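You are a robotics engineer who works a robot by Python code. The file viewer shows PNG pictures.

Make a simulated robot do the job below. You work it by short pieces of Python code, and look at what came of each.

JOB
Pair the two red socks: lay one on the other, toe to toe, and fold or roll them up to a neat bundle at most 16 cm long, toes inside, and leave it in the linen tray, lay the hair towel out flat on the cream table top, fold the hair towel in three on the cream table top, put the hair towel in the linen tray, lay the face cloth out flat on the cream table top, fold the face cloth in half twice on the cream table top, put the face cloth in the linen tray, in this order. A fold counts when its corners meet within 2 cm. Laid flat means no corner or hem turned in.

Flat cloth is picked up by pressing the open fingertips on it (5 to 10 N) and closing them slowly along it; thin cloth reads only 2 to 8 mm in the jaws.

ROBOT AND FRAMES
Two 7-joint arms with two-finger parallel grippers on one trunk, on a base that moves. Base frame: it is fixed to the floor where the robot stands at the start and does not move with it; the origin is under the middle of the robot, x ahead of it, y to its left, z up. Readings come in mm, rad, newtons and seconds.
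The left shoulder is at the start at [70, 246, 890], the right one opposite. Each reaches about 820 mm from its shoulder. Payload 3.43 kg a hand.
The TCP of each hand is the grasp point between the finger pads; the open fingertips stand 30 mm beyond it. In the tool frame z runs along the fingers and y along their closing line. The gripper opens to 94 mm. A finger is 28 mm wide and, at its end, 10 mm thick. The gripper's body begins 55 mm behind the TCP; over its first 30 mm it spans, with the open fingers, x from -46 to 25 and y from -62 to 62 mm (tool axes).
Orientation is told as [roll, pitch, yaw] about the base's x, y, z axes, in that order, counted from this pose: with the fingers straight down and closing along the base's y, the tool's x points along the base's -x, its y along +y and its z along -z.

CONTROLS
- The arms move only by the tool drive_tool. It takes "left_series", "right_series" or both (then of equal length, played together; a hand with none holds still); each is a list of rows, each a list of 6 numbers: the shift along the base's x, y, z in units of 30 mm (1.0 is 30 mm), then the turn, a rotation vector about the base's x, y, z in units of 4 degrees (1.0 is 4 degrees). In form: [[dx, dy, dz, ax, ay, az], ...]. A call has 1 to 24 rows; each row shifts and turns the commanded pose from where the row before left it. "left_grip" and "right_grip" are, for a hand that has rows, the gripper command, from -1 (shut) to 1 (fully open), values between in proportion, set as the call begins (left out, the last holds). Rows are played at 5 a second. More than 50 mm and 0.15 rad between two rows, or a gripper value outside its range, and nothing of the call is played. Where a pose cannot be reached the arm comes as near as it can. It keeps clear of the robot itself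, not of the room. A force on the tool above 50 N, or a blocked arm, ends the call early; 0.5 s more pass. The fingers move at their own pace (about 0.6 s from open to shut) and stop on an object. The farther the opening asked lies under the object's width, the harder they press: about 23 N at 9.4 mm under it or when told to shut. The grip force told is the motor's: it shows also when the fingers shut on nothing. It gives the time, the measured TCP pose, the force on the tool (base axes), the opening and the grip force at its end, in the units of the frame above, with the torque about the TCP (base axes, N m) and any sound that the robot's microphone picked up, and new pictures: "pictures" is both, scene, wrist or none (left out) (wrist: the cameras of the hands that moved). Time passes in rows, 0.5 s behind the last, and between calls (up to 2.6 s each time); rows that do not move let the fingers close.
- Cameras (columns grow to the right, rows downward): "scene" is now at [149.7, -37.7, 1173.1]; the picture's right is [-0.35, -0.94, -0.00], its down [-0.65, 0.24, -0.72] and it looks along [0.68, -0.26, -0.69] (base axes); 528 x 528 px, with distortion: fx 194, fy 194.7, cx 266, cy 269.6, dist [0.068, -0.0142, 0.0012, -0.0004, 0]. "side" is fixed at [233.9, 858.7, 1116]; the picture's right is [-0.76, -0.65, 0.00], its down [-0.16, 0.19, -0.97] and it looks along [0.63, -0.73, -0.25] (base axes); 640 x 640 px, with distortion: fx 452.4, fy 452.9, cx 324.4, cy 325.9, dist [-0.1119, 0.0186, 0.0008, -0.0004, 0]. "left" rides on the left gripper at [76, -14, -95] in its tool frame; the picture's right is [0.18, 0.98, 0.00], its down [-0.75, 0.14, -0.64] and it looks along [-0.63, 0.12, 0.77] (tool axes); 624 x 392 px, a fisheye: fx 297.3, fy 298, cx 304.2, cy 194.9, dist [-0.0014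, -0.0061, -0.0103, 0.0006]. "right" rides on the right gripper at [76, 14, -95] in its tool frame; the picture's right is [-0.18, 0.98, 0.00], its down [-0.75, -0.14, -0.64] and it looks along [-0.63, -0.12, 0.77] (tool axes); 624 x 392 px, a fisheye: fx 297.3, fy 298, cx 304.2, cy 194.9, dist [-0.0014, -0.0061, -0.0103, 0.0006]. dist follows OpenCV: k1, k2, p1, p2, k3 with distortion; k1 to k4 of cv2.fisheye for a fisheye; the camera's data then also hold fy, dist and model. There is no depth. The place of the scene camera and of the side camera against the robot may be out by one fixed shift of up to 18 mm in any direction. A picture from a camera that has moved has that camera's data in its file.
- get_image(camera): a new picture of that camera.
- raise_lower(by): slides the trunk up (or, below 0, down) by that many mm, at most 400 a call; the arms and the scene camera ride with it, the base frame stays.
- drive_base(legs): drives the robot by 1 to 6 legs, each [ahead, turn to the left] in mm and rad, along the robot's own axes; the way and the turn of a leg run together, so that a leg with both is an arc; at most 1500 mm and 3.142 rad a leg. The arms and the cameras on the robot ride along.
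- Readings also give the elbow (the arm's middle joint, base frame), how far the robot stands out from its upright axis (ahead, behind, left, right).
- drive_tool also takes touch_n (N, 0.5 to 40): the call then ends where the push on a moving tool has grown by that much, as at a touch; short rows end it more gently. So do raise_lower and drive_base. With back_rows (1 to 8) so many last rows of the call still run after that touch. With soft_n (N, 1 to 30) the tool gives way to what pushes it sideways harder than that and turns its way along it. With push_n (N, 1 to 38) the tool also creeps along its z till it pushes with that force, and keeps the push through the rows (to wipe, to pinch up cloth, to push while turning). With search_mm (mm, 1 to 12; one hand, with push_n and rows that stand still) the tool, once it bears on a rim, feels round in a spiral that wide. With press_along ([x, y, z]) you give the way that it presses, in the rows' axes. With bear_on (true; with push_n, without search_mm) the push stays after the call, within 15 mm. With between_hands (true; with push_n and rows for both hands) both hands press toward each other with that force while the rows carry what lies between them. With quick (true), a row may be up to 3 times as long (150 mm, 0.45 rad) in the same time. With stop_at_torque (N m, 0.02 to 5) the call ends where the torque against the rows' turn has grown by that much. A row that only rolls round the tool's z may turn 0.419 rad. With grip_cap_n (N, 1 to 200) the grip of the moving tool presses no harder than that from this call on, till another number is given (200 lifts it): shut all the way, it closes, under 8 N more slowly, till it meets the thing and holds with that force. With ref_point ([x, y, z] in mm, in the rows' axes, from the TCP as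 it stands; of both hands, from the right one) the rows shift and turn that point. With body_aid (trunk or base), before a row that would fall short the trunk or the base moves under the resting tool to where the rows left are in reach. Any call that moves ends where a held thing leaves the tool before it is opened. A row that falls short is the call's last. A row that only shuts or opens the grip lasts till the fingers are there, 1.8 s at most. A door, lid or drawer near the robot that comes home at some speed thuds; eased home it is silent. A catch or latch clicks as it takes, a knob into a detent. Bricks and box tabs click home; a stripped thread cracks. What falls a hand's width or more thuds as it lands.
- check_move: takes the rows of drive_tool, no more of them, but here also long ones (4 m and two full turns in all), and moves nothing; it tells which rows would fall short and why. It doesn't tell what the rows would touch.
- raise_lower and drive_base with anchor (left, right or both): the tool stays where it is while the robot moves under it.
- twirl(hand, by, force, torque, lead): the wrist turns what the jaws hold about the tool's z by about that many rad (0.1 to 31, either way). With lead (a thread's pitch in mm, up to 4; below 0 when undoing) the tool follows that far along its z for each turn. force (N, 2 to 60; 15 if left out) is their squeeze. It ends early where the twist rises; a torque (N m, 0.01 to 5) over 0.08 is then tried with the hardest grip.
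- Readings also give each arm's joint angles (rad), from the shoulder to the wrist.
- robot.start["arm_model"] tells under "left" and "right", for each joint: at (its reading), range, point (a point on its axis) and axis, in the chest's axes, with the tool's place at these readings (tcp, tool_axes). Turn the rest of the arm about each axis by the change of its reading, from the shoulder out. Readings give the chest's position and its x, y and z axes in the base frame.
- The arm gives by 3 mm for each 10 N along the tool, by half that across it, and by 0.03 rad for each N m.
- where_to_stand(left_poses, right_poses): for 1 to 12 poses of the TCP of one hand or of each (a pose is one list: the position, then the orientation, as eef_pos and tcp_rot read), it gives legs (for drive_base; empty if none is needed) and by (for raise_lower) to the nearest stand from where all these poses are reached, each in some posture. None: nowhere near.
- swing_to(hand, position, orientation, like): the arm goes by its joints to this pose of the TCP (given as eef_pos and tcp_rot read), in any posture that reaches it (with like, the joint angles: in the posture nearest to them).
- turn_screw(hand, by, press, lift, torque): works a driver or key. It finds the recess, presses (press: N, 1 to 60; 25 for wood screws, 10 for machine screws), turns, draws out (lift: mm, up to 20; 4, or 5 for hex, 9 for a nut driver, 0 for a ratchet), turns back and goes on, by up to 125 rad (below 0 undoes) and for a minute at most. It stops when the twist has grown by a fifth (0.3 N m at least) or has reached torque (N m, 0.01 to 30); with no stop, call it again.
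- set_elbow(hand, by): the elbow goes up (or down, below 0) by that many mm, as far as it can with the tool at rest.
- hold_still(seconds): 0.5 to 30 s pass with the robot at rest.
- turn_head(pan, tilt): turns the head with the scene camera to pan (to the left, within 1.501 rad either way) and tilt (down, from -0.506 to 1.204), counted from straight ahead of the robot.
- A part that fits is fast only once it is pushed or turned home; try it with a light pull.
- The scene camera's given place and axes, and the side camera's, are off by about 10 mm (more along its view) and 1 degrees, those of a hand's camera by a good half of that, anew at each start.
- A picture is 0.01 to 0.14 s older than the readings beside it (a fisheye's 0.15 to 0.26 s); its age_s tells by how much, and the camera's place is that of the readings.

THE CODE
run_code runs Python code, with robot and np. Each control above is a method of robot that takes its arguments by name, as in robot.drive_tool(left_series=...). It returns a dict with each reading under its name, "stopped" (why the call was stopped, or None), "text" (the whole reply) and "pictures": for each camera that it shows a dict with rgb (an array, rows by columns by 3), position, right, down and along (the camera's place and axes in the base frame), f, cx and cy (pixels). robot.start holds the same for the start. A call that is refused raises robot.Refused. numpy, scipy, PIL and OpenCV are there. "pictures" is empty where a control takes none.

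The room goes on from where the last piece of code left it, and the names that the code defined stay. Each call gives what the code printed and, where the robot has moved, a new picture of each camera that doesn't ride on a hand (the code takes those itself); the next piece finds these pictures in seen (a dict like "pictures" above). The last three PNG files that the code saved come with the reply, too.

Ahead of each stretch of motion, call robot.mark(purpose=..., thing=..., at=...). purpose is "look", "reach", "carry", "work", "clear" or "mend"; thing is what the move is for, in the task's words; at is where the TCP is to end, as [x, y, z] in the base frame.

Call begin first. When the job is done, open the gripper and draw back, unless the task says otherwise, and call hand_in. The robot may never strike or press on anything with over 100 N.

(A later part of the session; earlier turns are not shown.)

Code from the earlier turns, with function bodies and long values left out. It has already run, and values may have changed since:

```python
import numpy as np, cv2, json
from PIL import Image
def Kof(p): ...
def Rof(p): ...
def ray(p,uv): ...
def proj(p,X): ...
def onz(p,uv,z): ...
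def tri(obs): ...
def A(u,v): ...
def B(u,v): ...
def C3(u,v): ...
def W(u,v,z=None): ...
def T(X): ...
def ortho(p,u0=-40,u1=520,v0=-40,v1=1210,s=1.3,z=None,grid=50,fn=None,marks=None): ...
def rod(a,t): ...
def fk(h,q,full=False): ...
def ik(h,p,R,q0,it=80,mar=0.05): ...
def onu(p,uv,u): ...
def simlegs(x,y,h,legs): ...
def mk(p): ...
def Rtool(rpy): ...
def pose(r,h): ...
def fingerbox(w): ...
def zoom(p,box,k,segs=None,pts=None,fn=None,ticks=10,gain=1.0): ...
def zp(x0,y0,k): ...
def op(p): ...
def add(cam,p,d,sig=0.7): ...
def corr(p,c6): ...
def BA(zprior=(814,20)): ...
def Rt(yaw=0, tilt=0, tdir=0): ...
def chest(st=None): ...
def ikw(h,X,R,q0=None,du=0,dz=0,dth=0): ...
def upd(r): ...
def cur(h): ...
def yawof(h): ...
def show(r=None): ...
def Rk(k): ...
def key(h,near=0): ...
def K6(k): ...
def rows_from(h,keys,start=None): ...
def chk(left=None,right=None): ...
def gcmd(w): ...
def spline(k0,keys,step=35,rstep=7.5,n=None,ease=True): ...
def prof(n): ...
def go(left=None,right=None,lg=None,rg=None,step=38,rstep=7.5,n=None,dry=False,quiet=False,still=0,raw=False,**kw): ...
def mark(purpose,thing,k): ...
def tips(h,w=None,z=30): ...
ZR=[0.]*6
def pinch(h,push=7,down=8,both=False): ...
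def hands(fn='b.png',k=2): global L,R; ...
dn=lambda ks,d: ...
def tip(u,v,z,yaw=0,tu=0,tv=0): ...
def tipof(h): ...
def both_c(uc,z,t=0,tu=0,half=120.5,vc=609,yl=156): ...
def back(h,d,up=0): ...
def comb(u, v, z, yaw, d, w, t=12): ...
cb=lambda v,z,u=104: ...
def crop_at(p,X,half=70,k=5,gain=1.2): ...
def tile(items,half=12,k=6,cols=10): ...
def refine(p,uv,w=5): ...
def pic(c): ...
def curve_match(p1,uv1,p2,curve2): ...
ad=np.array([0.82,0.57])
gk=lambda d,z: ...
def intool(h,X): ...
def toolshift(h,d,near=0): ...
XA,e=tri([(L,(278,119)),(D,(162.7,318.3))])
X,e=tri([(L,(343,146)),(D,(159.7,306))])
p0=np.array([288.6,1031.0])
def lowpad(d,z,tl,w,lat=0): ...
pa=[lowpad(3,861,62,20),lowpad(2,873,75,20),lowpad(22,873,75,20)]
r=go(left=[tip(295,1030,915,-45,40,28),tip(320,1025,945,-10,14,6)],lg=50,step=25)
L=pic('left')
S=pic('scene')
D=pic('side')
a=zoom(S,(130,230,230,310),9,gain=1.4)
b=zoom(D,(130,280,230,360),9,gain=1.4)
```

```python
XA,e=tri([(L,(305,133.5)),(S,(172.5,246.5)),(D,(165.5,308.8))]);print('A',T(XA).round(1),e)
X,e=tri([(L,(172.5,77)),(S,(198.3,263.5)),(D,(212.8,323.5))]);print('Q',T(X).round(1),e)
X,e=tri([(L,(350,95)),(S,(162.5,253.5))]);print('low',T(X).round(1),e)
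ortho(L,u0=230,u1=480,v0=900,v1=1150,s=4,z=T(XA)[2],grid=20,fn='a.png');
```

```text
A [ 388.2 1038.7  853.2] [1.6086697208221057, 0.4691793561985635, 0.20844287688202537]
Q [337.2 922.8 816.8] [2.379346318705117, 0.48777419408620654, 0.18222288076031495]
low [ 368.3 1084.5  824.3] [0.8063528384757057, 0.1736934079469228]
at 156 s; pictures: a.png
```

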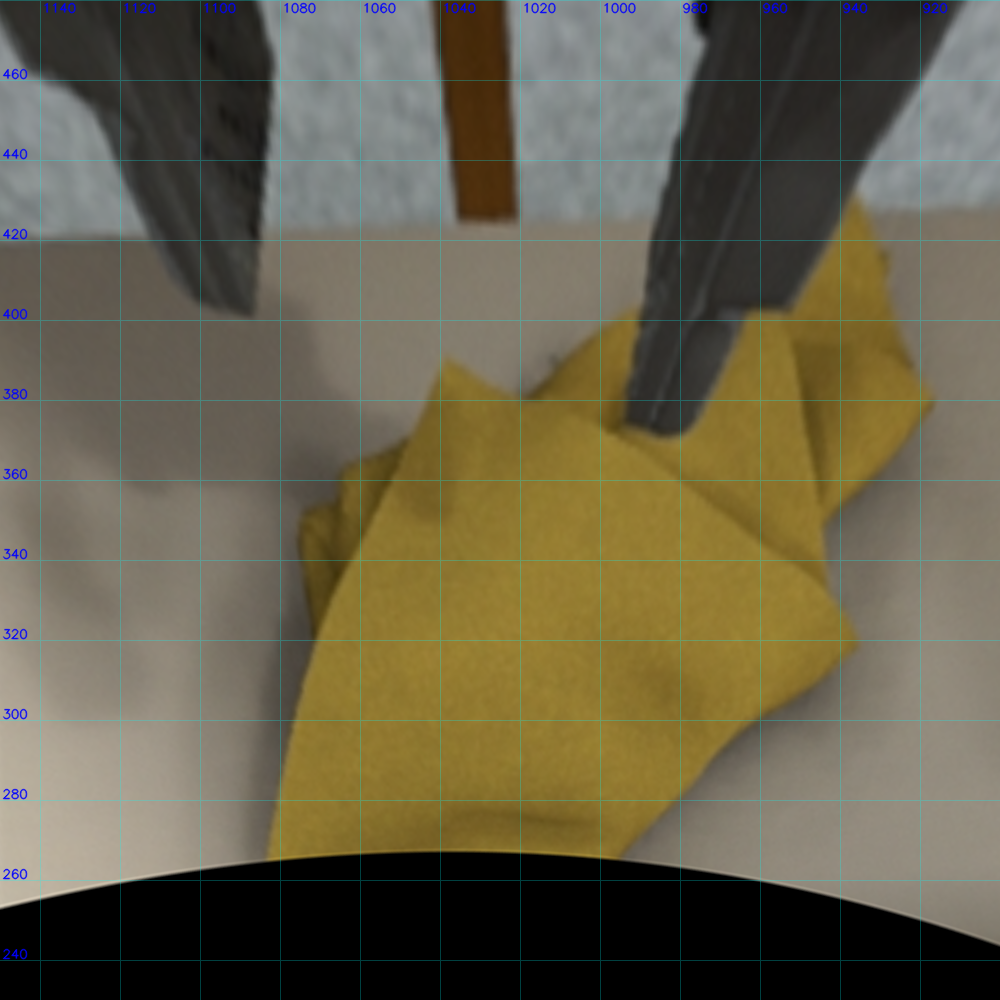

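```python
bd=np.array([0.95,0.32]);c=np.array([389,1038.5])-19*bd
pa=[tip(*(c-8*bd),885,18,*(12*bd)),tip(*c,845,18,*(12*bd))]
r=go(left=pa,dry=True)
if 'every row' in r['text']:
    mark('reach','hair towel',pa[-1])
    r=go(left=pa,lg=76,step=14,rstep=5)
    L=pic('left');Image.fromarray(L['rgb'][:300]).resize((1872,900),Image.LANCZOS).save('b.png')
    D=pic('side');zoom(D,(130,280,230,360),9,gain=1.4,fn='a.png')
```

```text
8 rows: every row is in reach
L uvz [ 364.8 1030.4  875.4] yaw,tilt,dir [18.1 11.8 20. ] w 76.3 gf 0.1 F [-0.2, -0.2, 0.9] q [ 1.74  0.52  0.37  0.85 -0.39 -0.89  0.48] elb [  43.  968. 1230.]
R uvz [318.2 133.8 950.7] yaw,tilt,dir [97.8  0.1  7.8] w 78.2 gf 0.1 F [0.4, -0.3, 0.1] q [1.19 0.88 2.02 1.01 0.68 1.91 0.9 ] elb [ -17.  136. 1148.]
stopped: None clock 158.4
left joints allow a turn about the tool's z of: [3.665, -2.967]
at 158 s; pictures: scene, side, b.png, a.png
```

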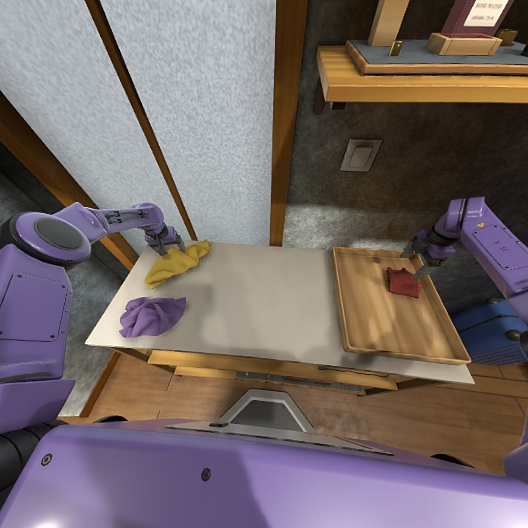

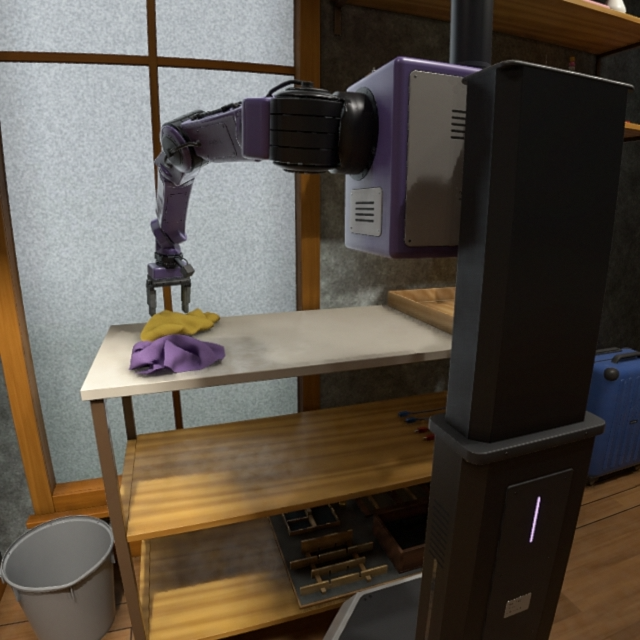

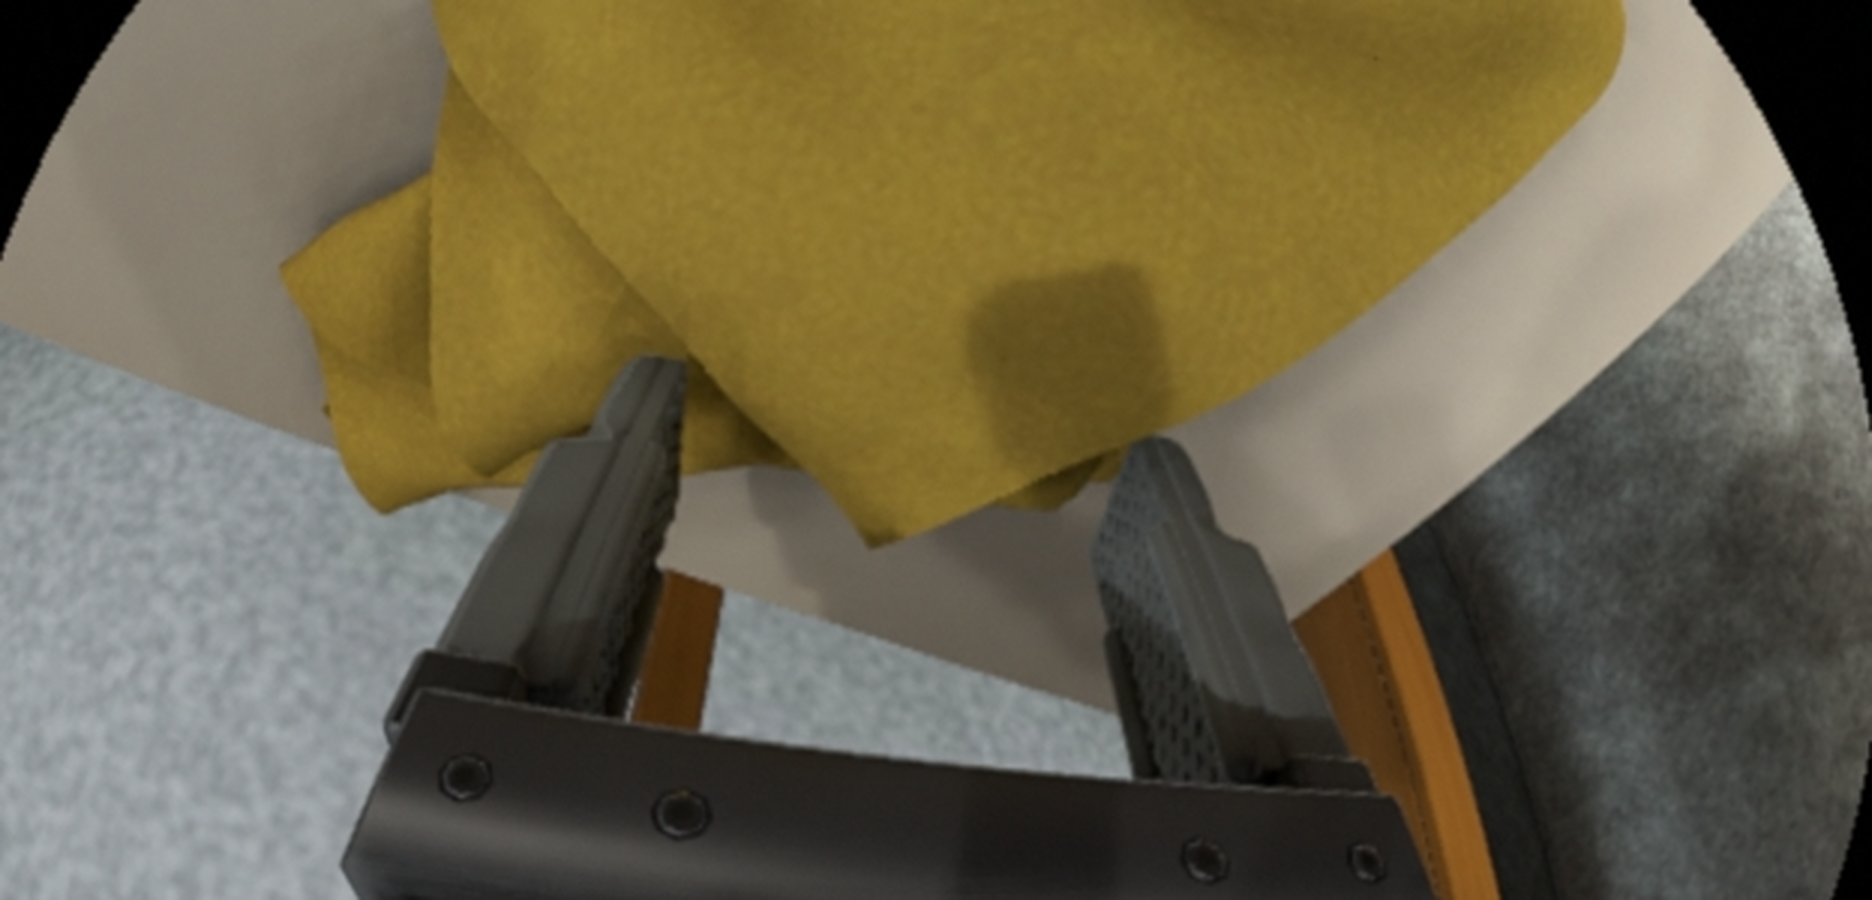

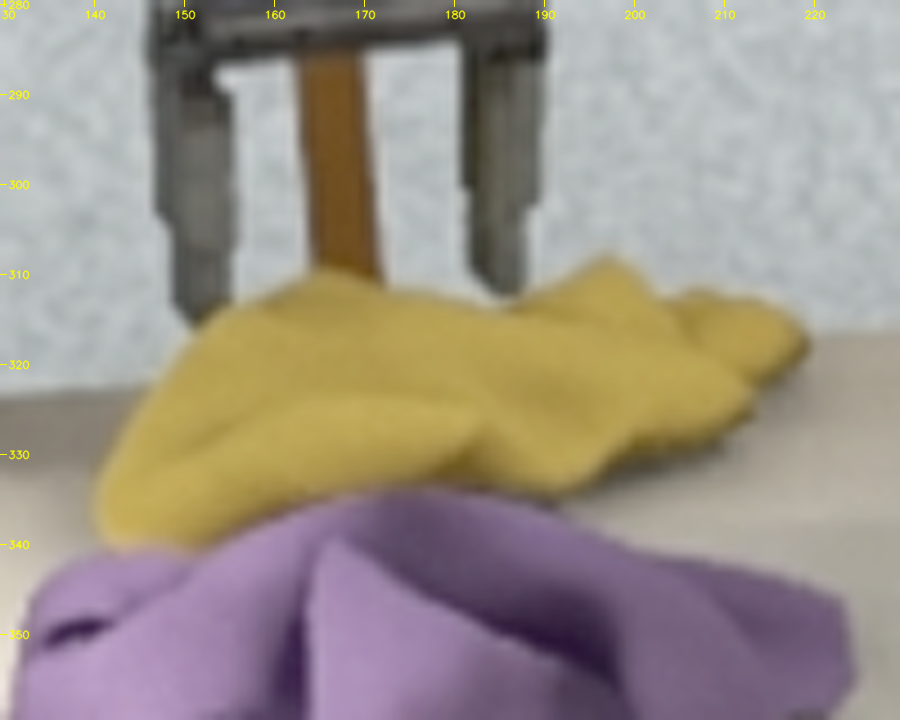

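```python
k=tip(*(c-2*bd),840,18,12*bd[0]+2,12*bd[1]-6)
r=go(left=[k],n=2,quiet=True)
r=upd(robot.drive_tool(left_series=[ZR],left_grip=gcmd(36),grip_cap_n=200))
L=pic('left');Image.fromarray(L['rgb'][:300]).resize((1872,900),Image.LANCZOS).save('b.png')
D=pic('side');zoom(D,(130,280,230,360),9,gain=1.4,fn='a.png');
```

```text
at 161 s; pictures: scene, side, b.png, a.png
```

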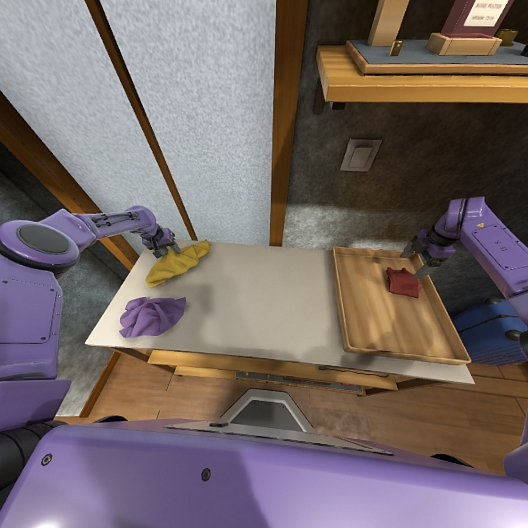

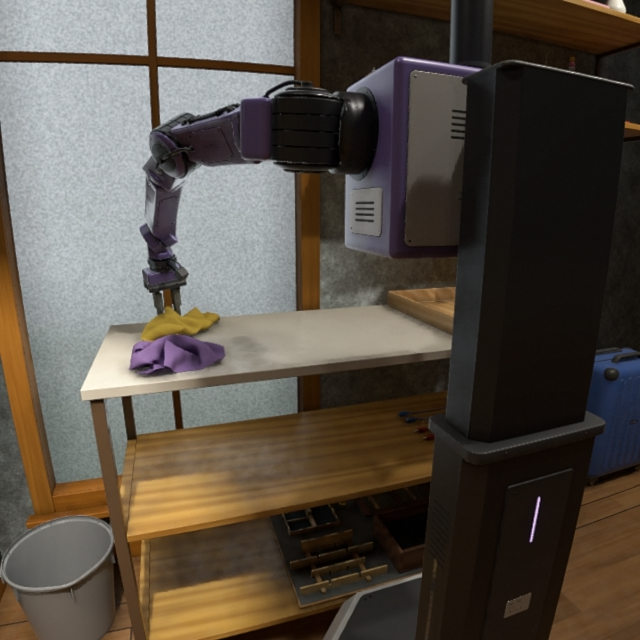

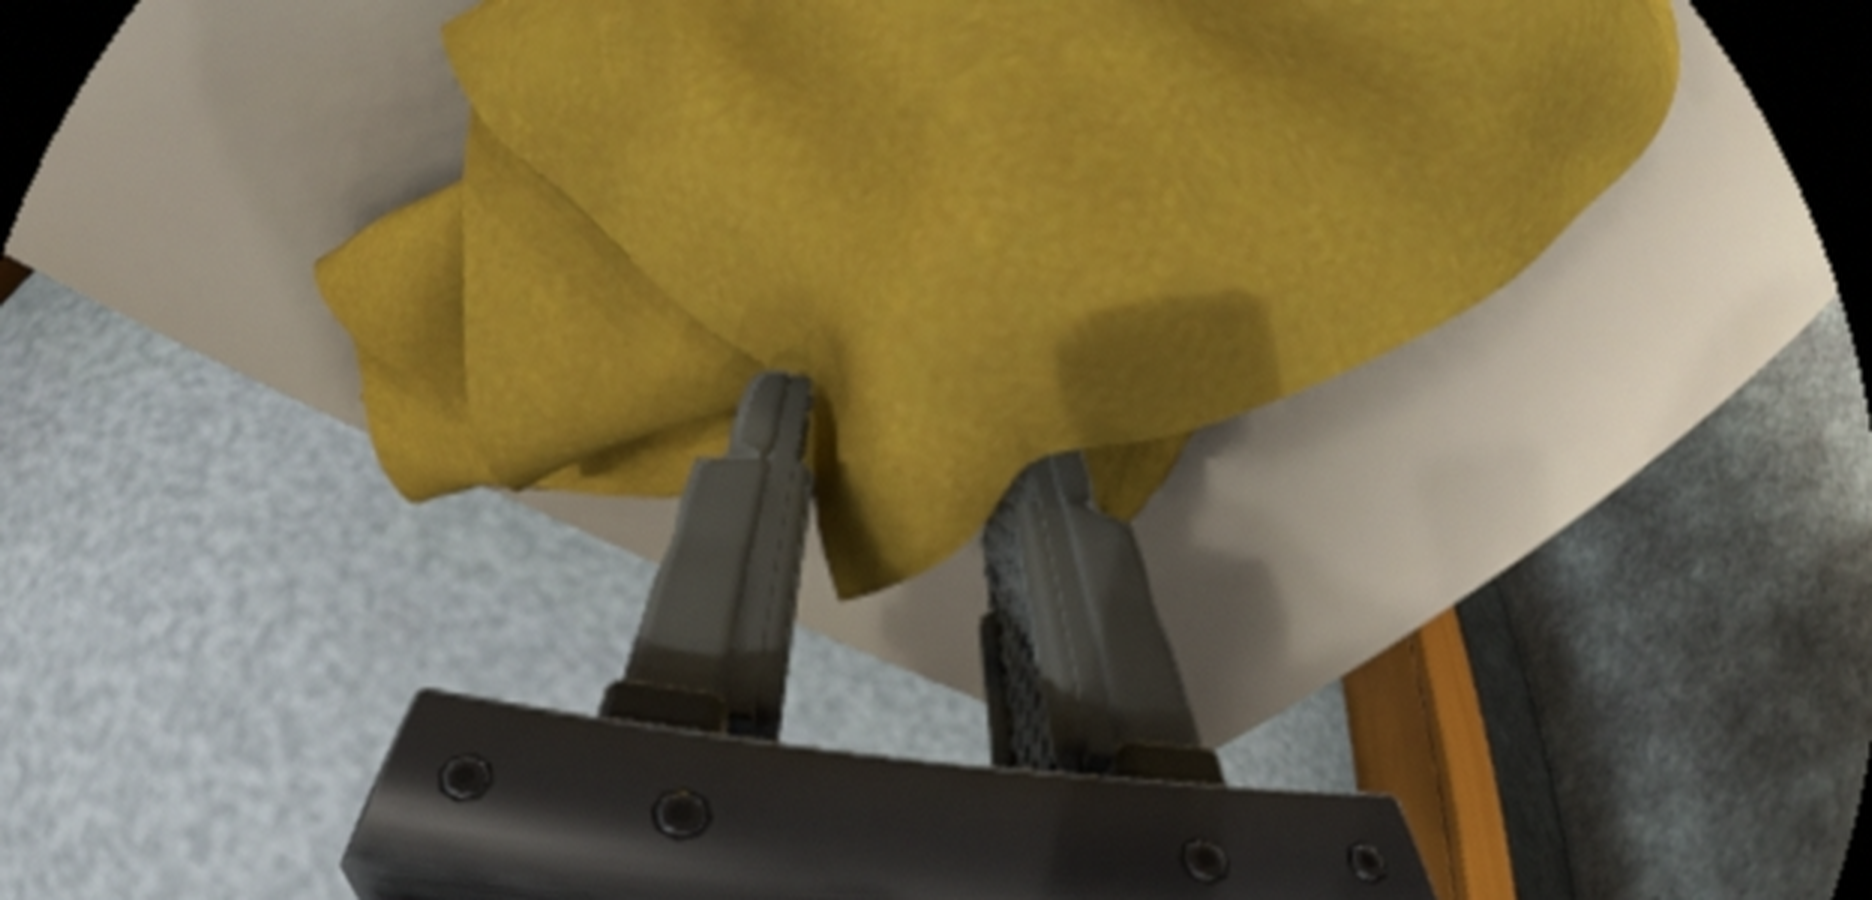

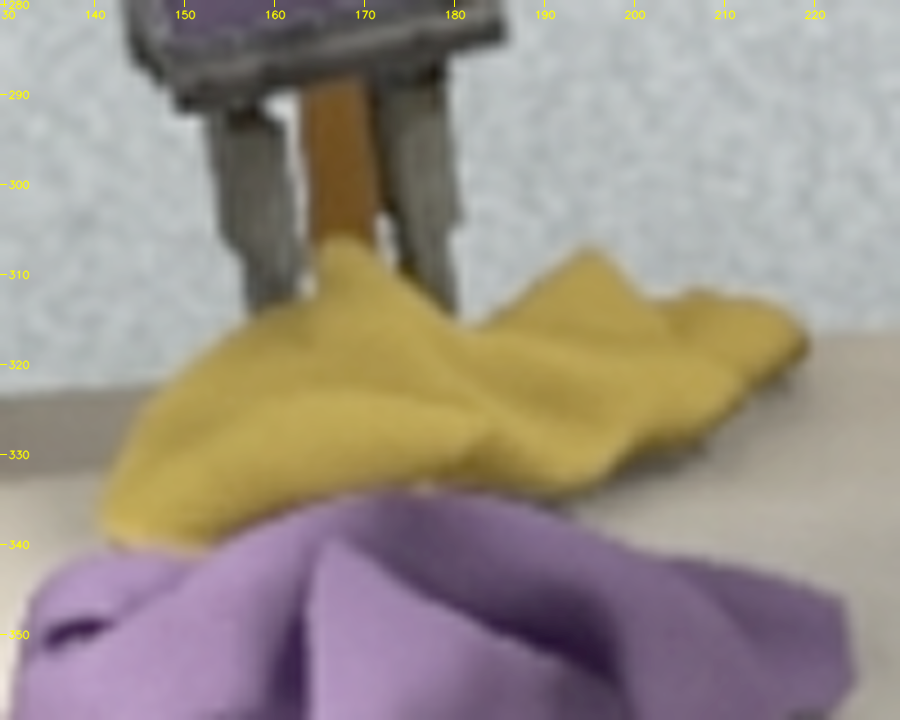

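```python
r=upd(robot.drive_tool(left_series=[ZR,ZR],left_grip=-1));show(r)
L0=pic('left')
r=go(left=[tip(355,1025,900,18,12,-2)],step=15)
L=pic('left');Image.fromarray(np.vstack([L0['rgb'][:280],L['rgb'][:280]])).resize((1248,1120),Image.LANCZOS).save('b.png')
D=pic('side');zoom(D,(130,260,230,360),9,gain=1.4,fn='a.png');
```

```text
L uvz [ 362.2 1033.4  868. ] yaw,tilt,dir [17.9 13.8 -9.4] w 8.7 gf 9.6 F [0.1, -0.3, -0.4] q [ 1.71  0.6   0.46  0.85 -0.33 -0.87  0.35] elb [  35.  986. 1222.]
R uvz [318.1 133.9 950.7] yaw,tilt,dir [97.8  0.1  7.8] w 78.2 gf 0.1 F [0.2, -0.1, 0.0] q [1.19 0.88 2.02 1.01 0.68 1.91 0.9 ] elb [ -17.  136. 1148.]
stopped: None clock 166.0
left joints allow a turn about the tool's z of: [3.665, -2.967]
L uvz [ 349.5 1026.3  930.1] yaw,tilt,dir [18.  12.  -8.9] w 8.7 gf 10.4 F [-0.2, 0.0, 0.3] q [ 1.95  0.64  0.38  1.06 -0.4  -0.93  0.48] elb [  16.  998. 1276.]
R uvz [318.1 134.  950.8] yaw,tilt,dir [97.8  0.1  7.8] w 78.2 gf 0.2 F [0.4, -1.0, 0.7] q [1.19 0.88 2.02 1.01 0.67 1.91 0.9 ] elb [ -17.  136. 1148.]
stopped: None clock 167.7
left joints allow a turn about the tool's z of: [3.665, -2.967]
at 168 s; pictures: scene, side, b.png, a.png
```

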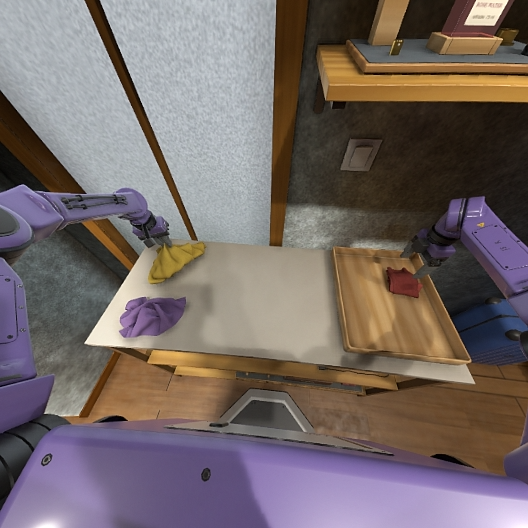

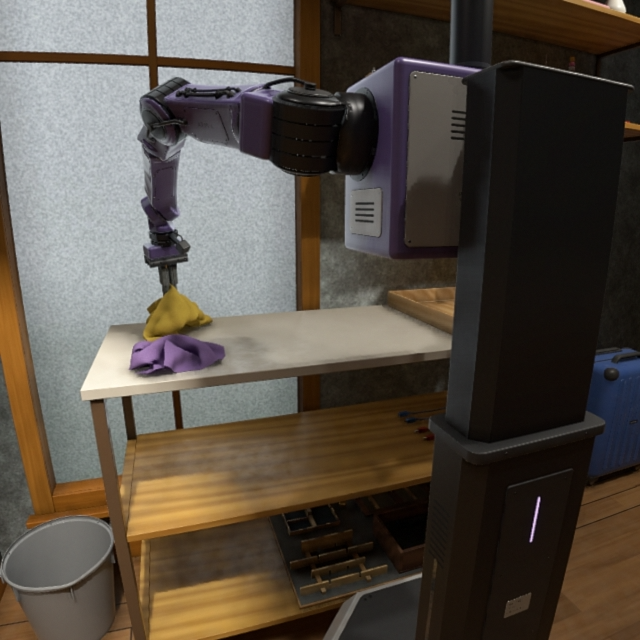

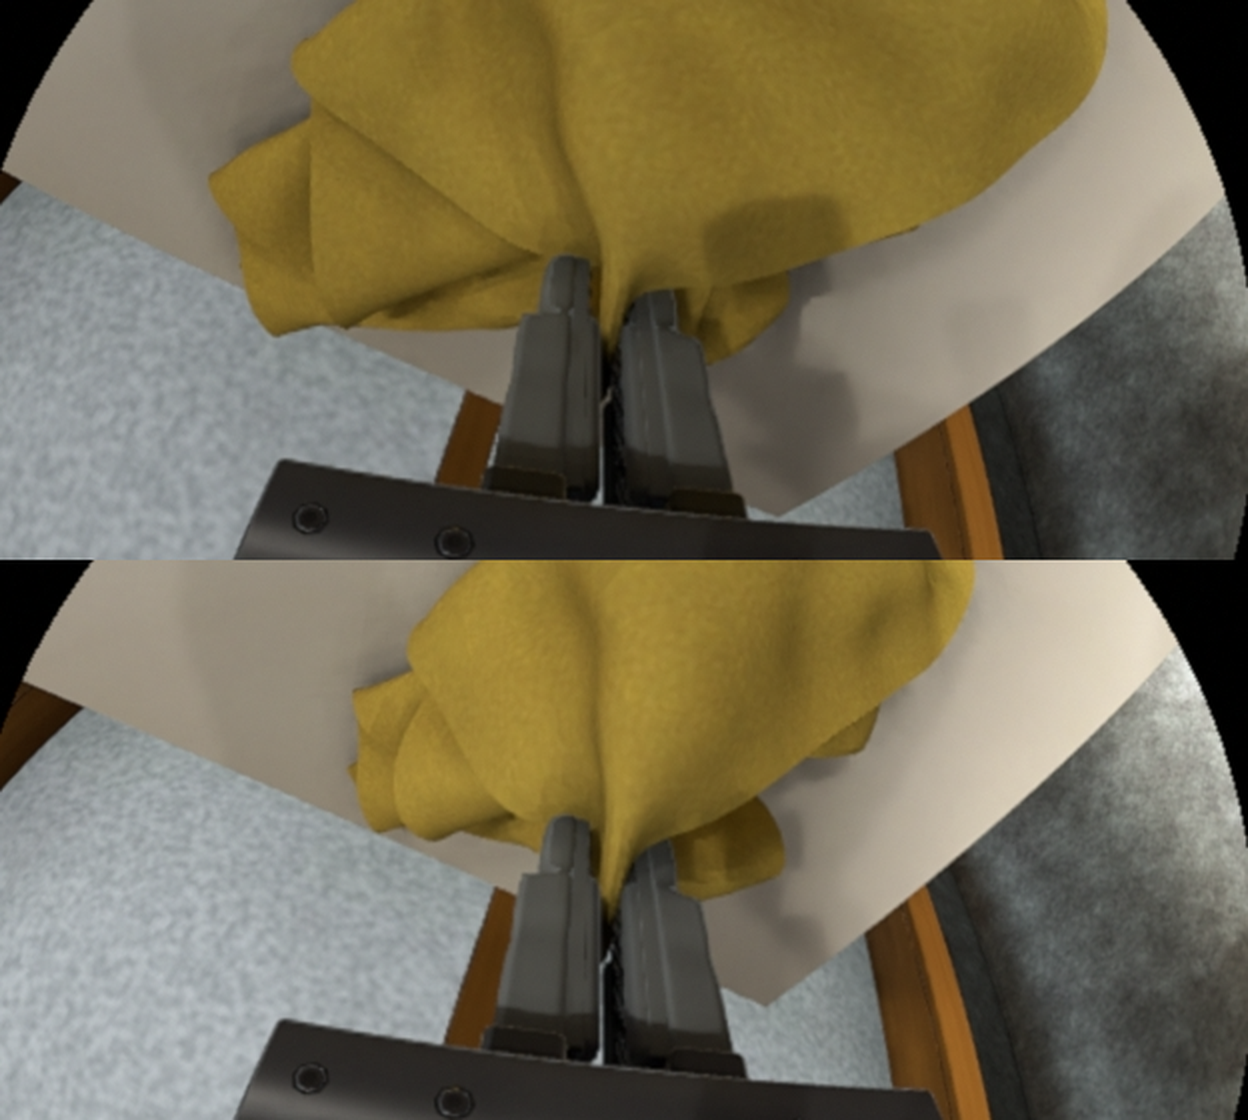

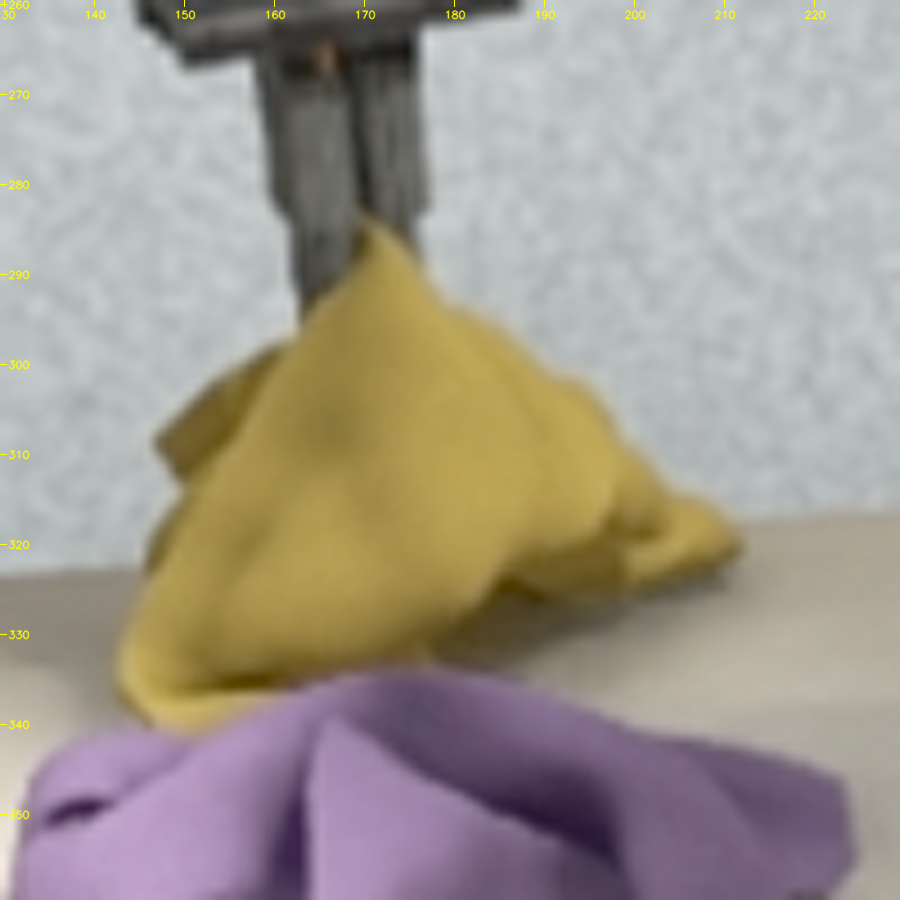

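```python
mark('mend','hair towel',(361,1033,880))
r=go(left=[tip(*(c-5*bd),851,18,12*bd[0]+2,12*bd[1]-8)],step=15,quiet=True)
r=upd(robot.drive_tool(left_series=[ZR,ZR],left_grip=gcmd(22)));show(r)
L=pic('left');Image.fromarray(L['rgb'][:300]).resize((1872,900),Image.LANCZOS).save('b.png')
D=pic('side');zoom(D,(130,280,230,360),9,gain=1.4,fn='a.png');
```

```text
L uvz [ 359.5 1033.7  880.1] yaw,tilt,dir [ 18.1  14.  -17.4] w 21.7 gf 0.1 F [-0.9, -0.3, 0.0] q [ 1.74  0.63  0.48  0.88 -0.32 -0.9   0.35] elb [  26.  994. 1230.]
R uvz [318.1 133.9 950.7] yaw,tilt,dir [97.8  0.1  7.8] w 78.2 gf 0.1 F [0.3, -0.2, 0.3] q [1.19 0.88 2.02 1.01 0.68 1.91 0.9 ] elb [ -18.  137. 1151.]
stopped: None clock 169.9
left joints allow a turn about the tool's z of: [3.665, -2.967]
at 170 s; pictures: scene, side, b.png, a.png
```

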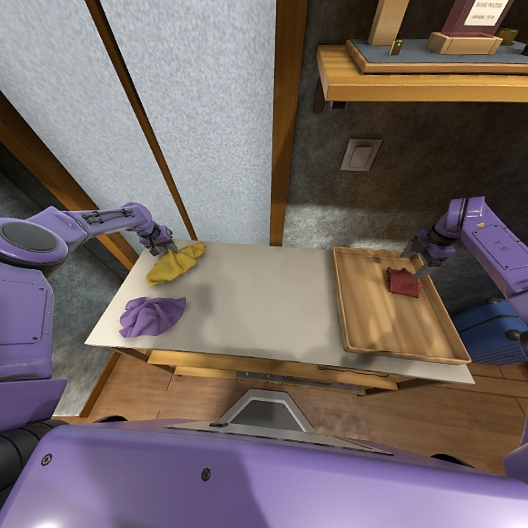

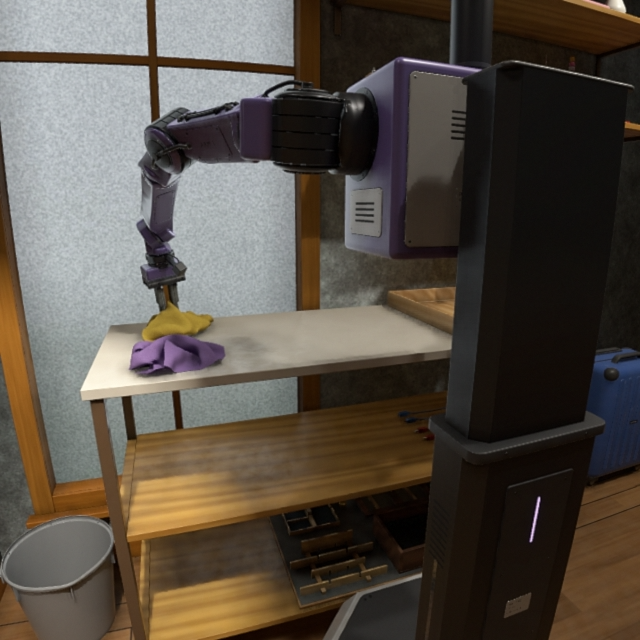

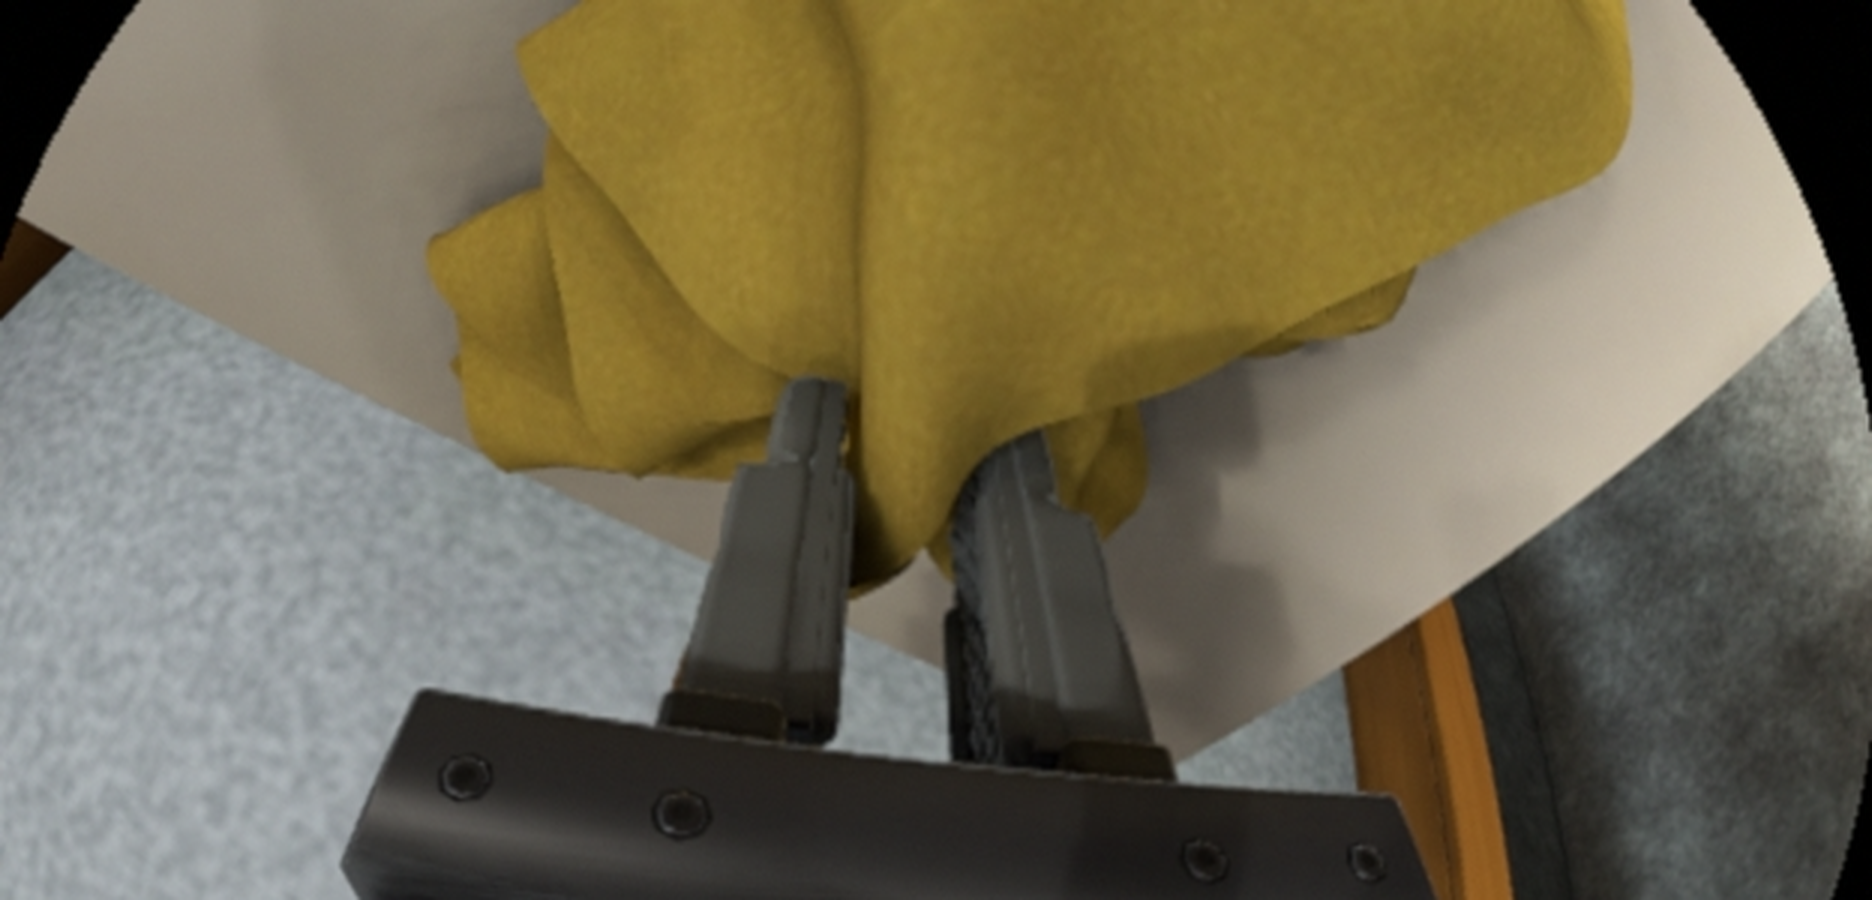

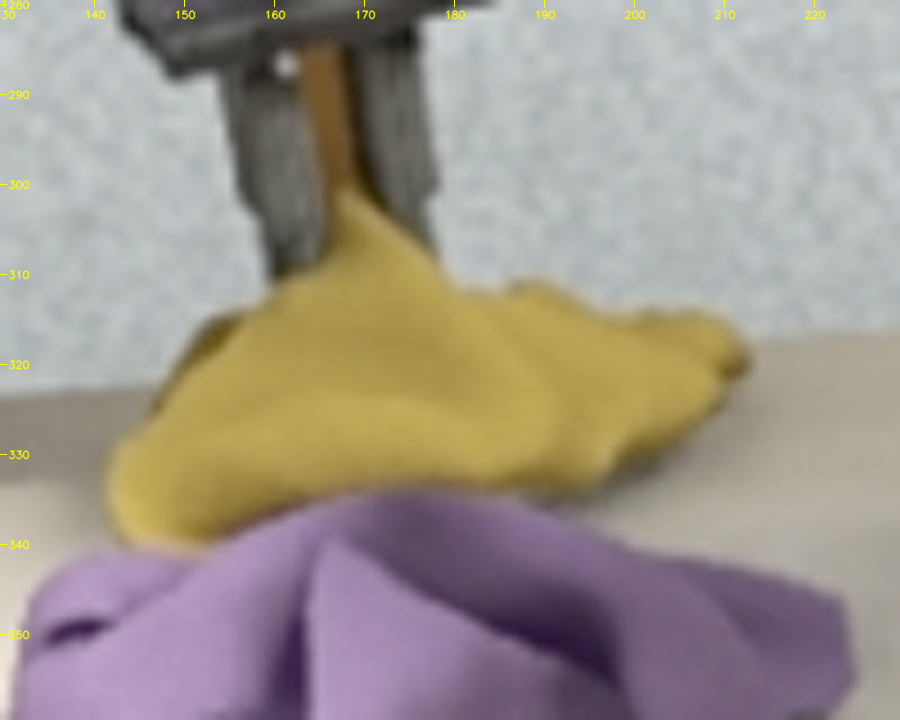

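```python
r=go(left=[toolshift('left',(1,0,-7))],n=2,quiet=True)
L0=pic('left')
r=upd(robot.drive_tool(left_series=[ZR,ZR],left_grip=-1));show(r)
L=pic('left');Image.fromarray(np.vstack([L0['rgb'][:280],L['rgb'][:280]])).resize((1248,1120),Image.LANCZOS).save('b.png')
```

```text
L uvz [ 357.7 1033.5  886.6] yaw,tilt,dir [ 18.2  13.9 -17.5] w 8.2 gf 17.7 F [0.3, 0.5, -1.1] q [ 1.78  0.64  0.46  0.91 -0.33 -0.9   0.36] elb [  26. 1000. 1238.]
R uvz [318.1 133.9 950.7] yaw,tilt,dir [97.8  0.1  7.8] w 78.2 gf 0.1 F [-0.8, -0.6, -0.7] q [1.19 0.88 2.02 1.01 0.68 1.91 0.9 ] elb [ -16.  135. 1148.]
stopped: None clock 171.6
left joints allow a turn about the tool's z of: [3.665, -2.967]
at 172 s; pictures: scene, side, b.png
```

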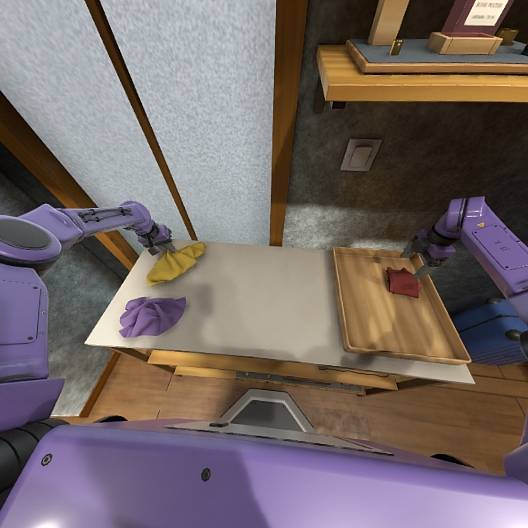

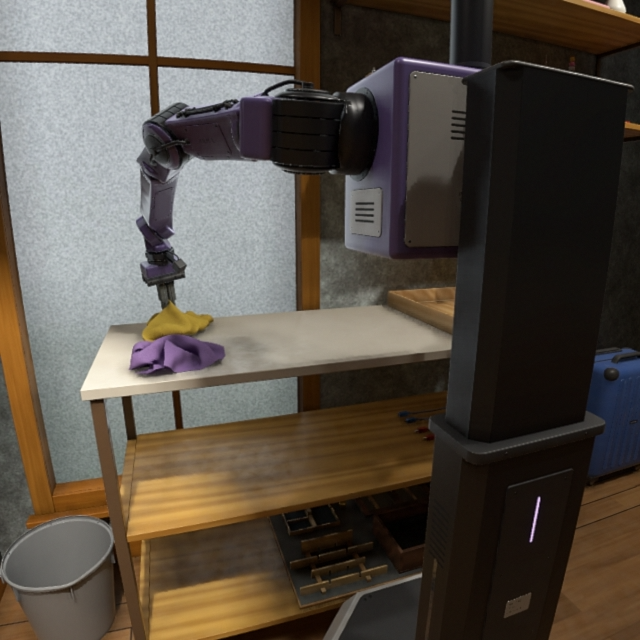

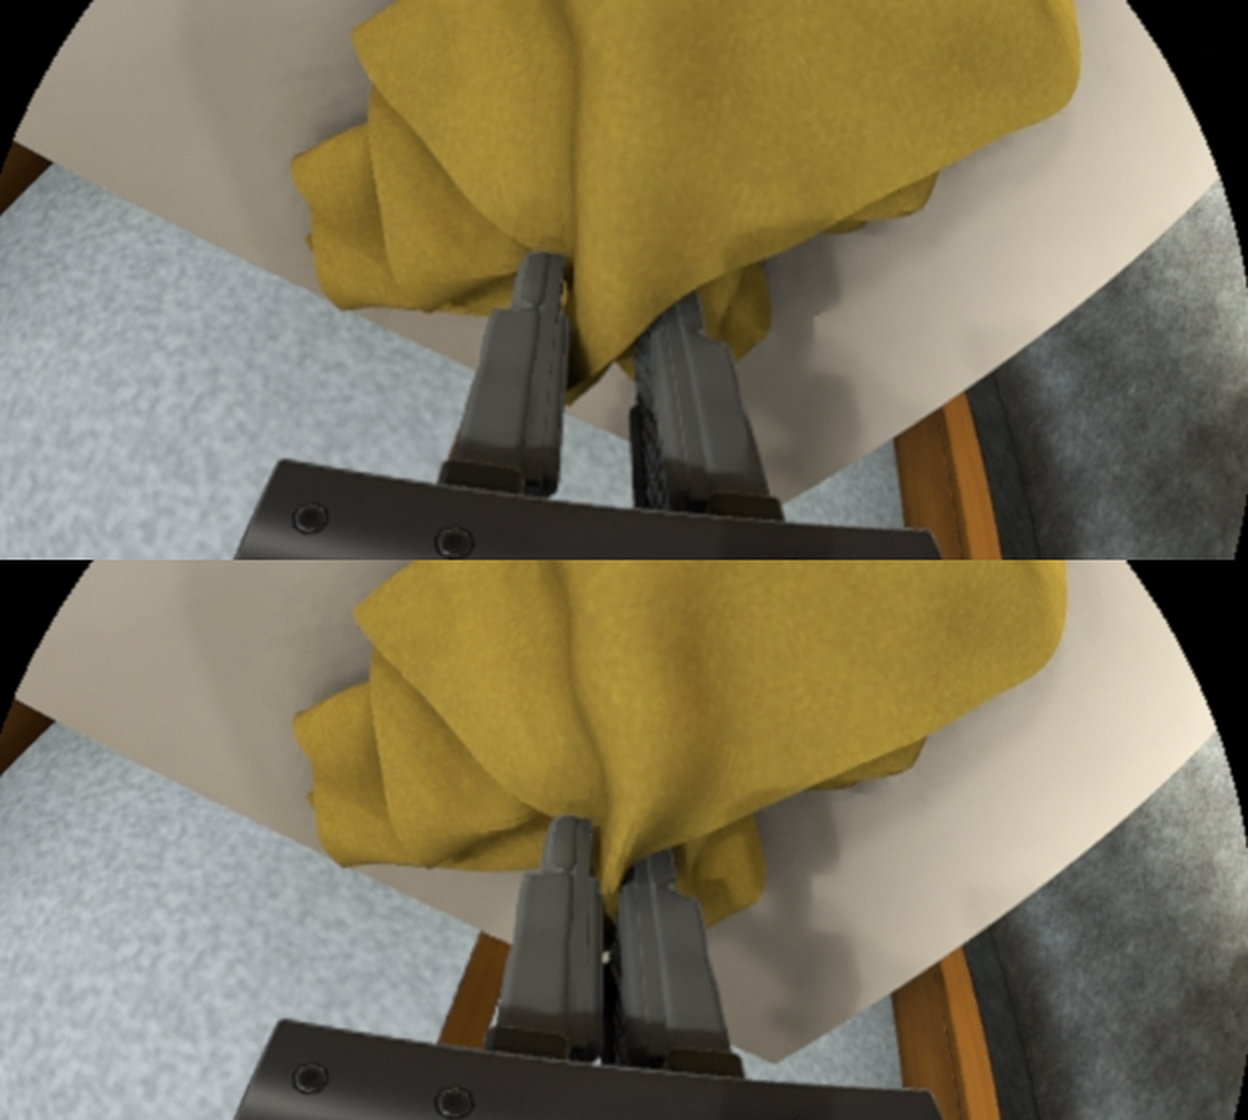

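```python
mark('carry','hair towel',(200,760,1250))
r=go(left=[tip(350,1020,960,18,14,-6),tip(320,970,1060,15,20,-15)],step=25)
L=pic('left');Image.fromarray(L['rgb'][:300]).resize((1872,900),Image.LANCZOS).save('b.png')
D=pic('side');zoom(D,(110,200,280,370),6,gain=1.4,fn='a.png');
```

```text
L uvz [ 310.1  978.1 1086.1] yaw,tilt,dir [ 14.9  25.1 -36.5] w 8.1 gf 17.5 F [-0.6, -0.2, 0.6] q [ 2.5   0.88  0.34  1.49 -0.44 -1.01  0.55] elb [ -79. 1051. 1347.]
R uvz [318.2 133.9 950.7] yaw,tilt,dir [97.8  0.1  7.8] w 78.2 gf 0.1 F [-1.0, -0.2, -0.1] q [1.19 0.88 2.02 1.01 0.68 1.9  0.9 ] elb [ -16.  136. 1150.]
stopped: None clock 174.3
left joints allow a turn about the tool's z of: [3.84, -3.316]
at 176 s; pictures: scene, side, b.png, a.png
```

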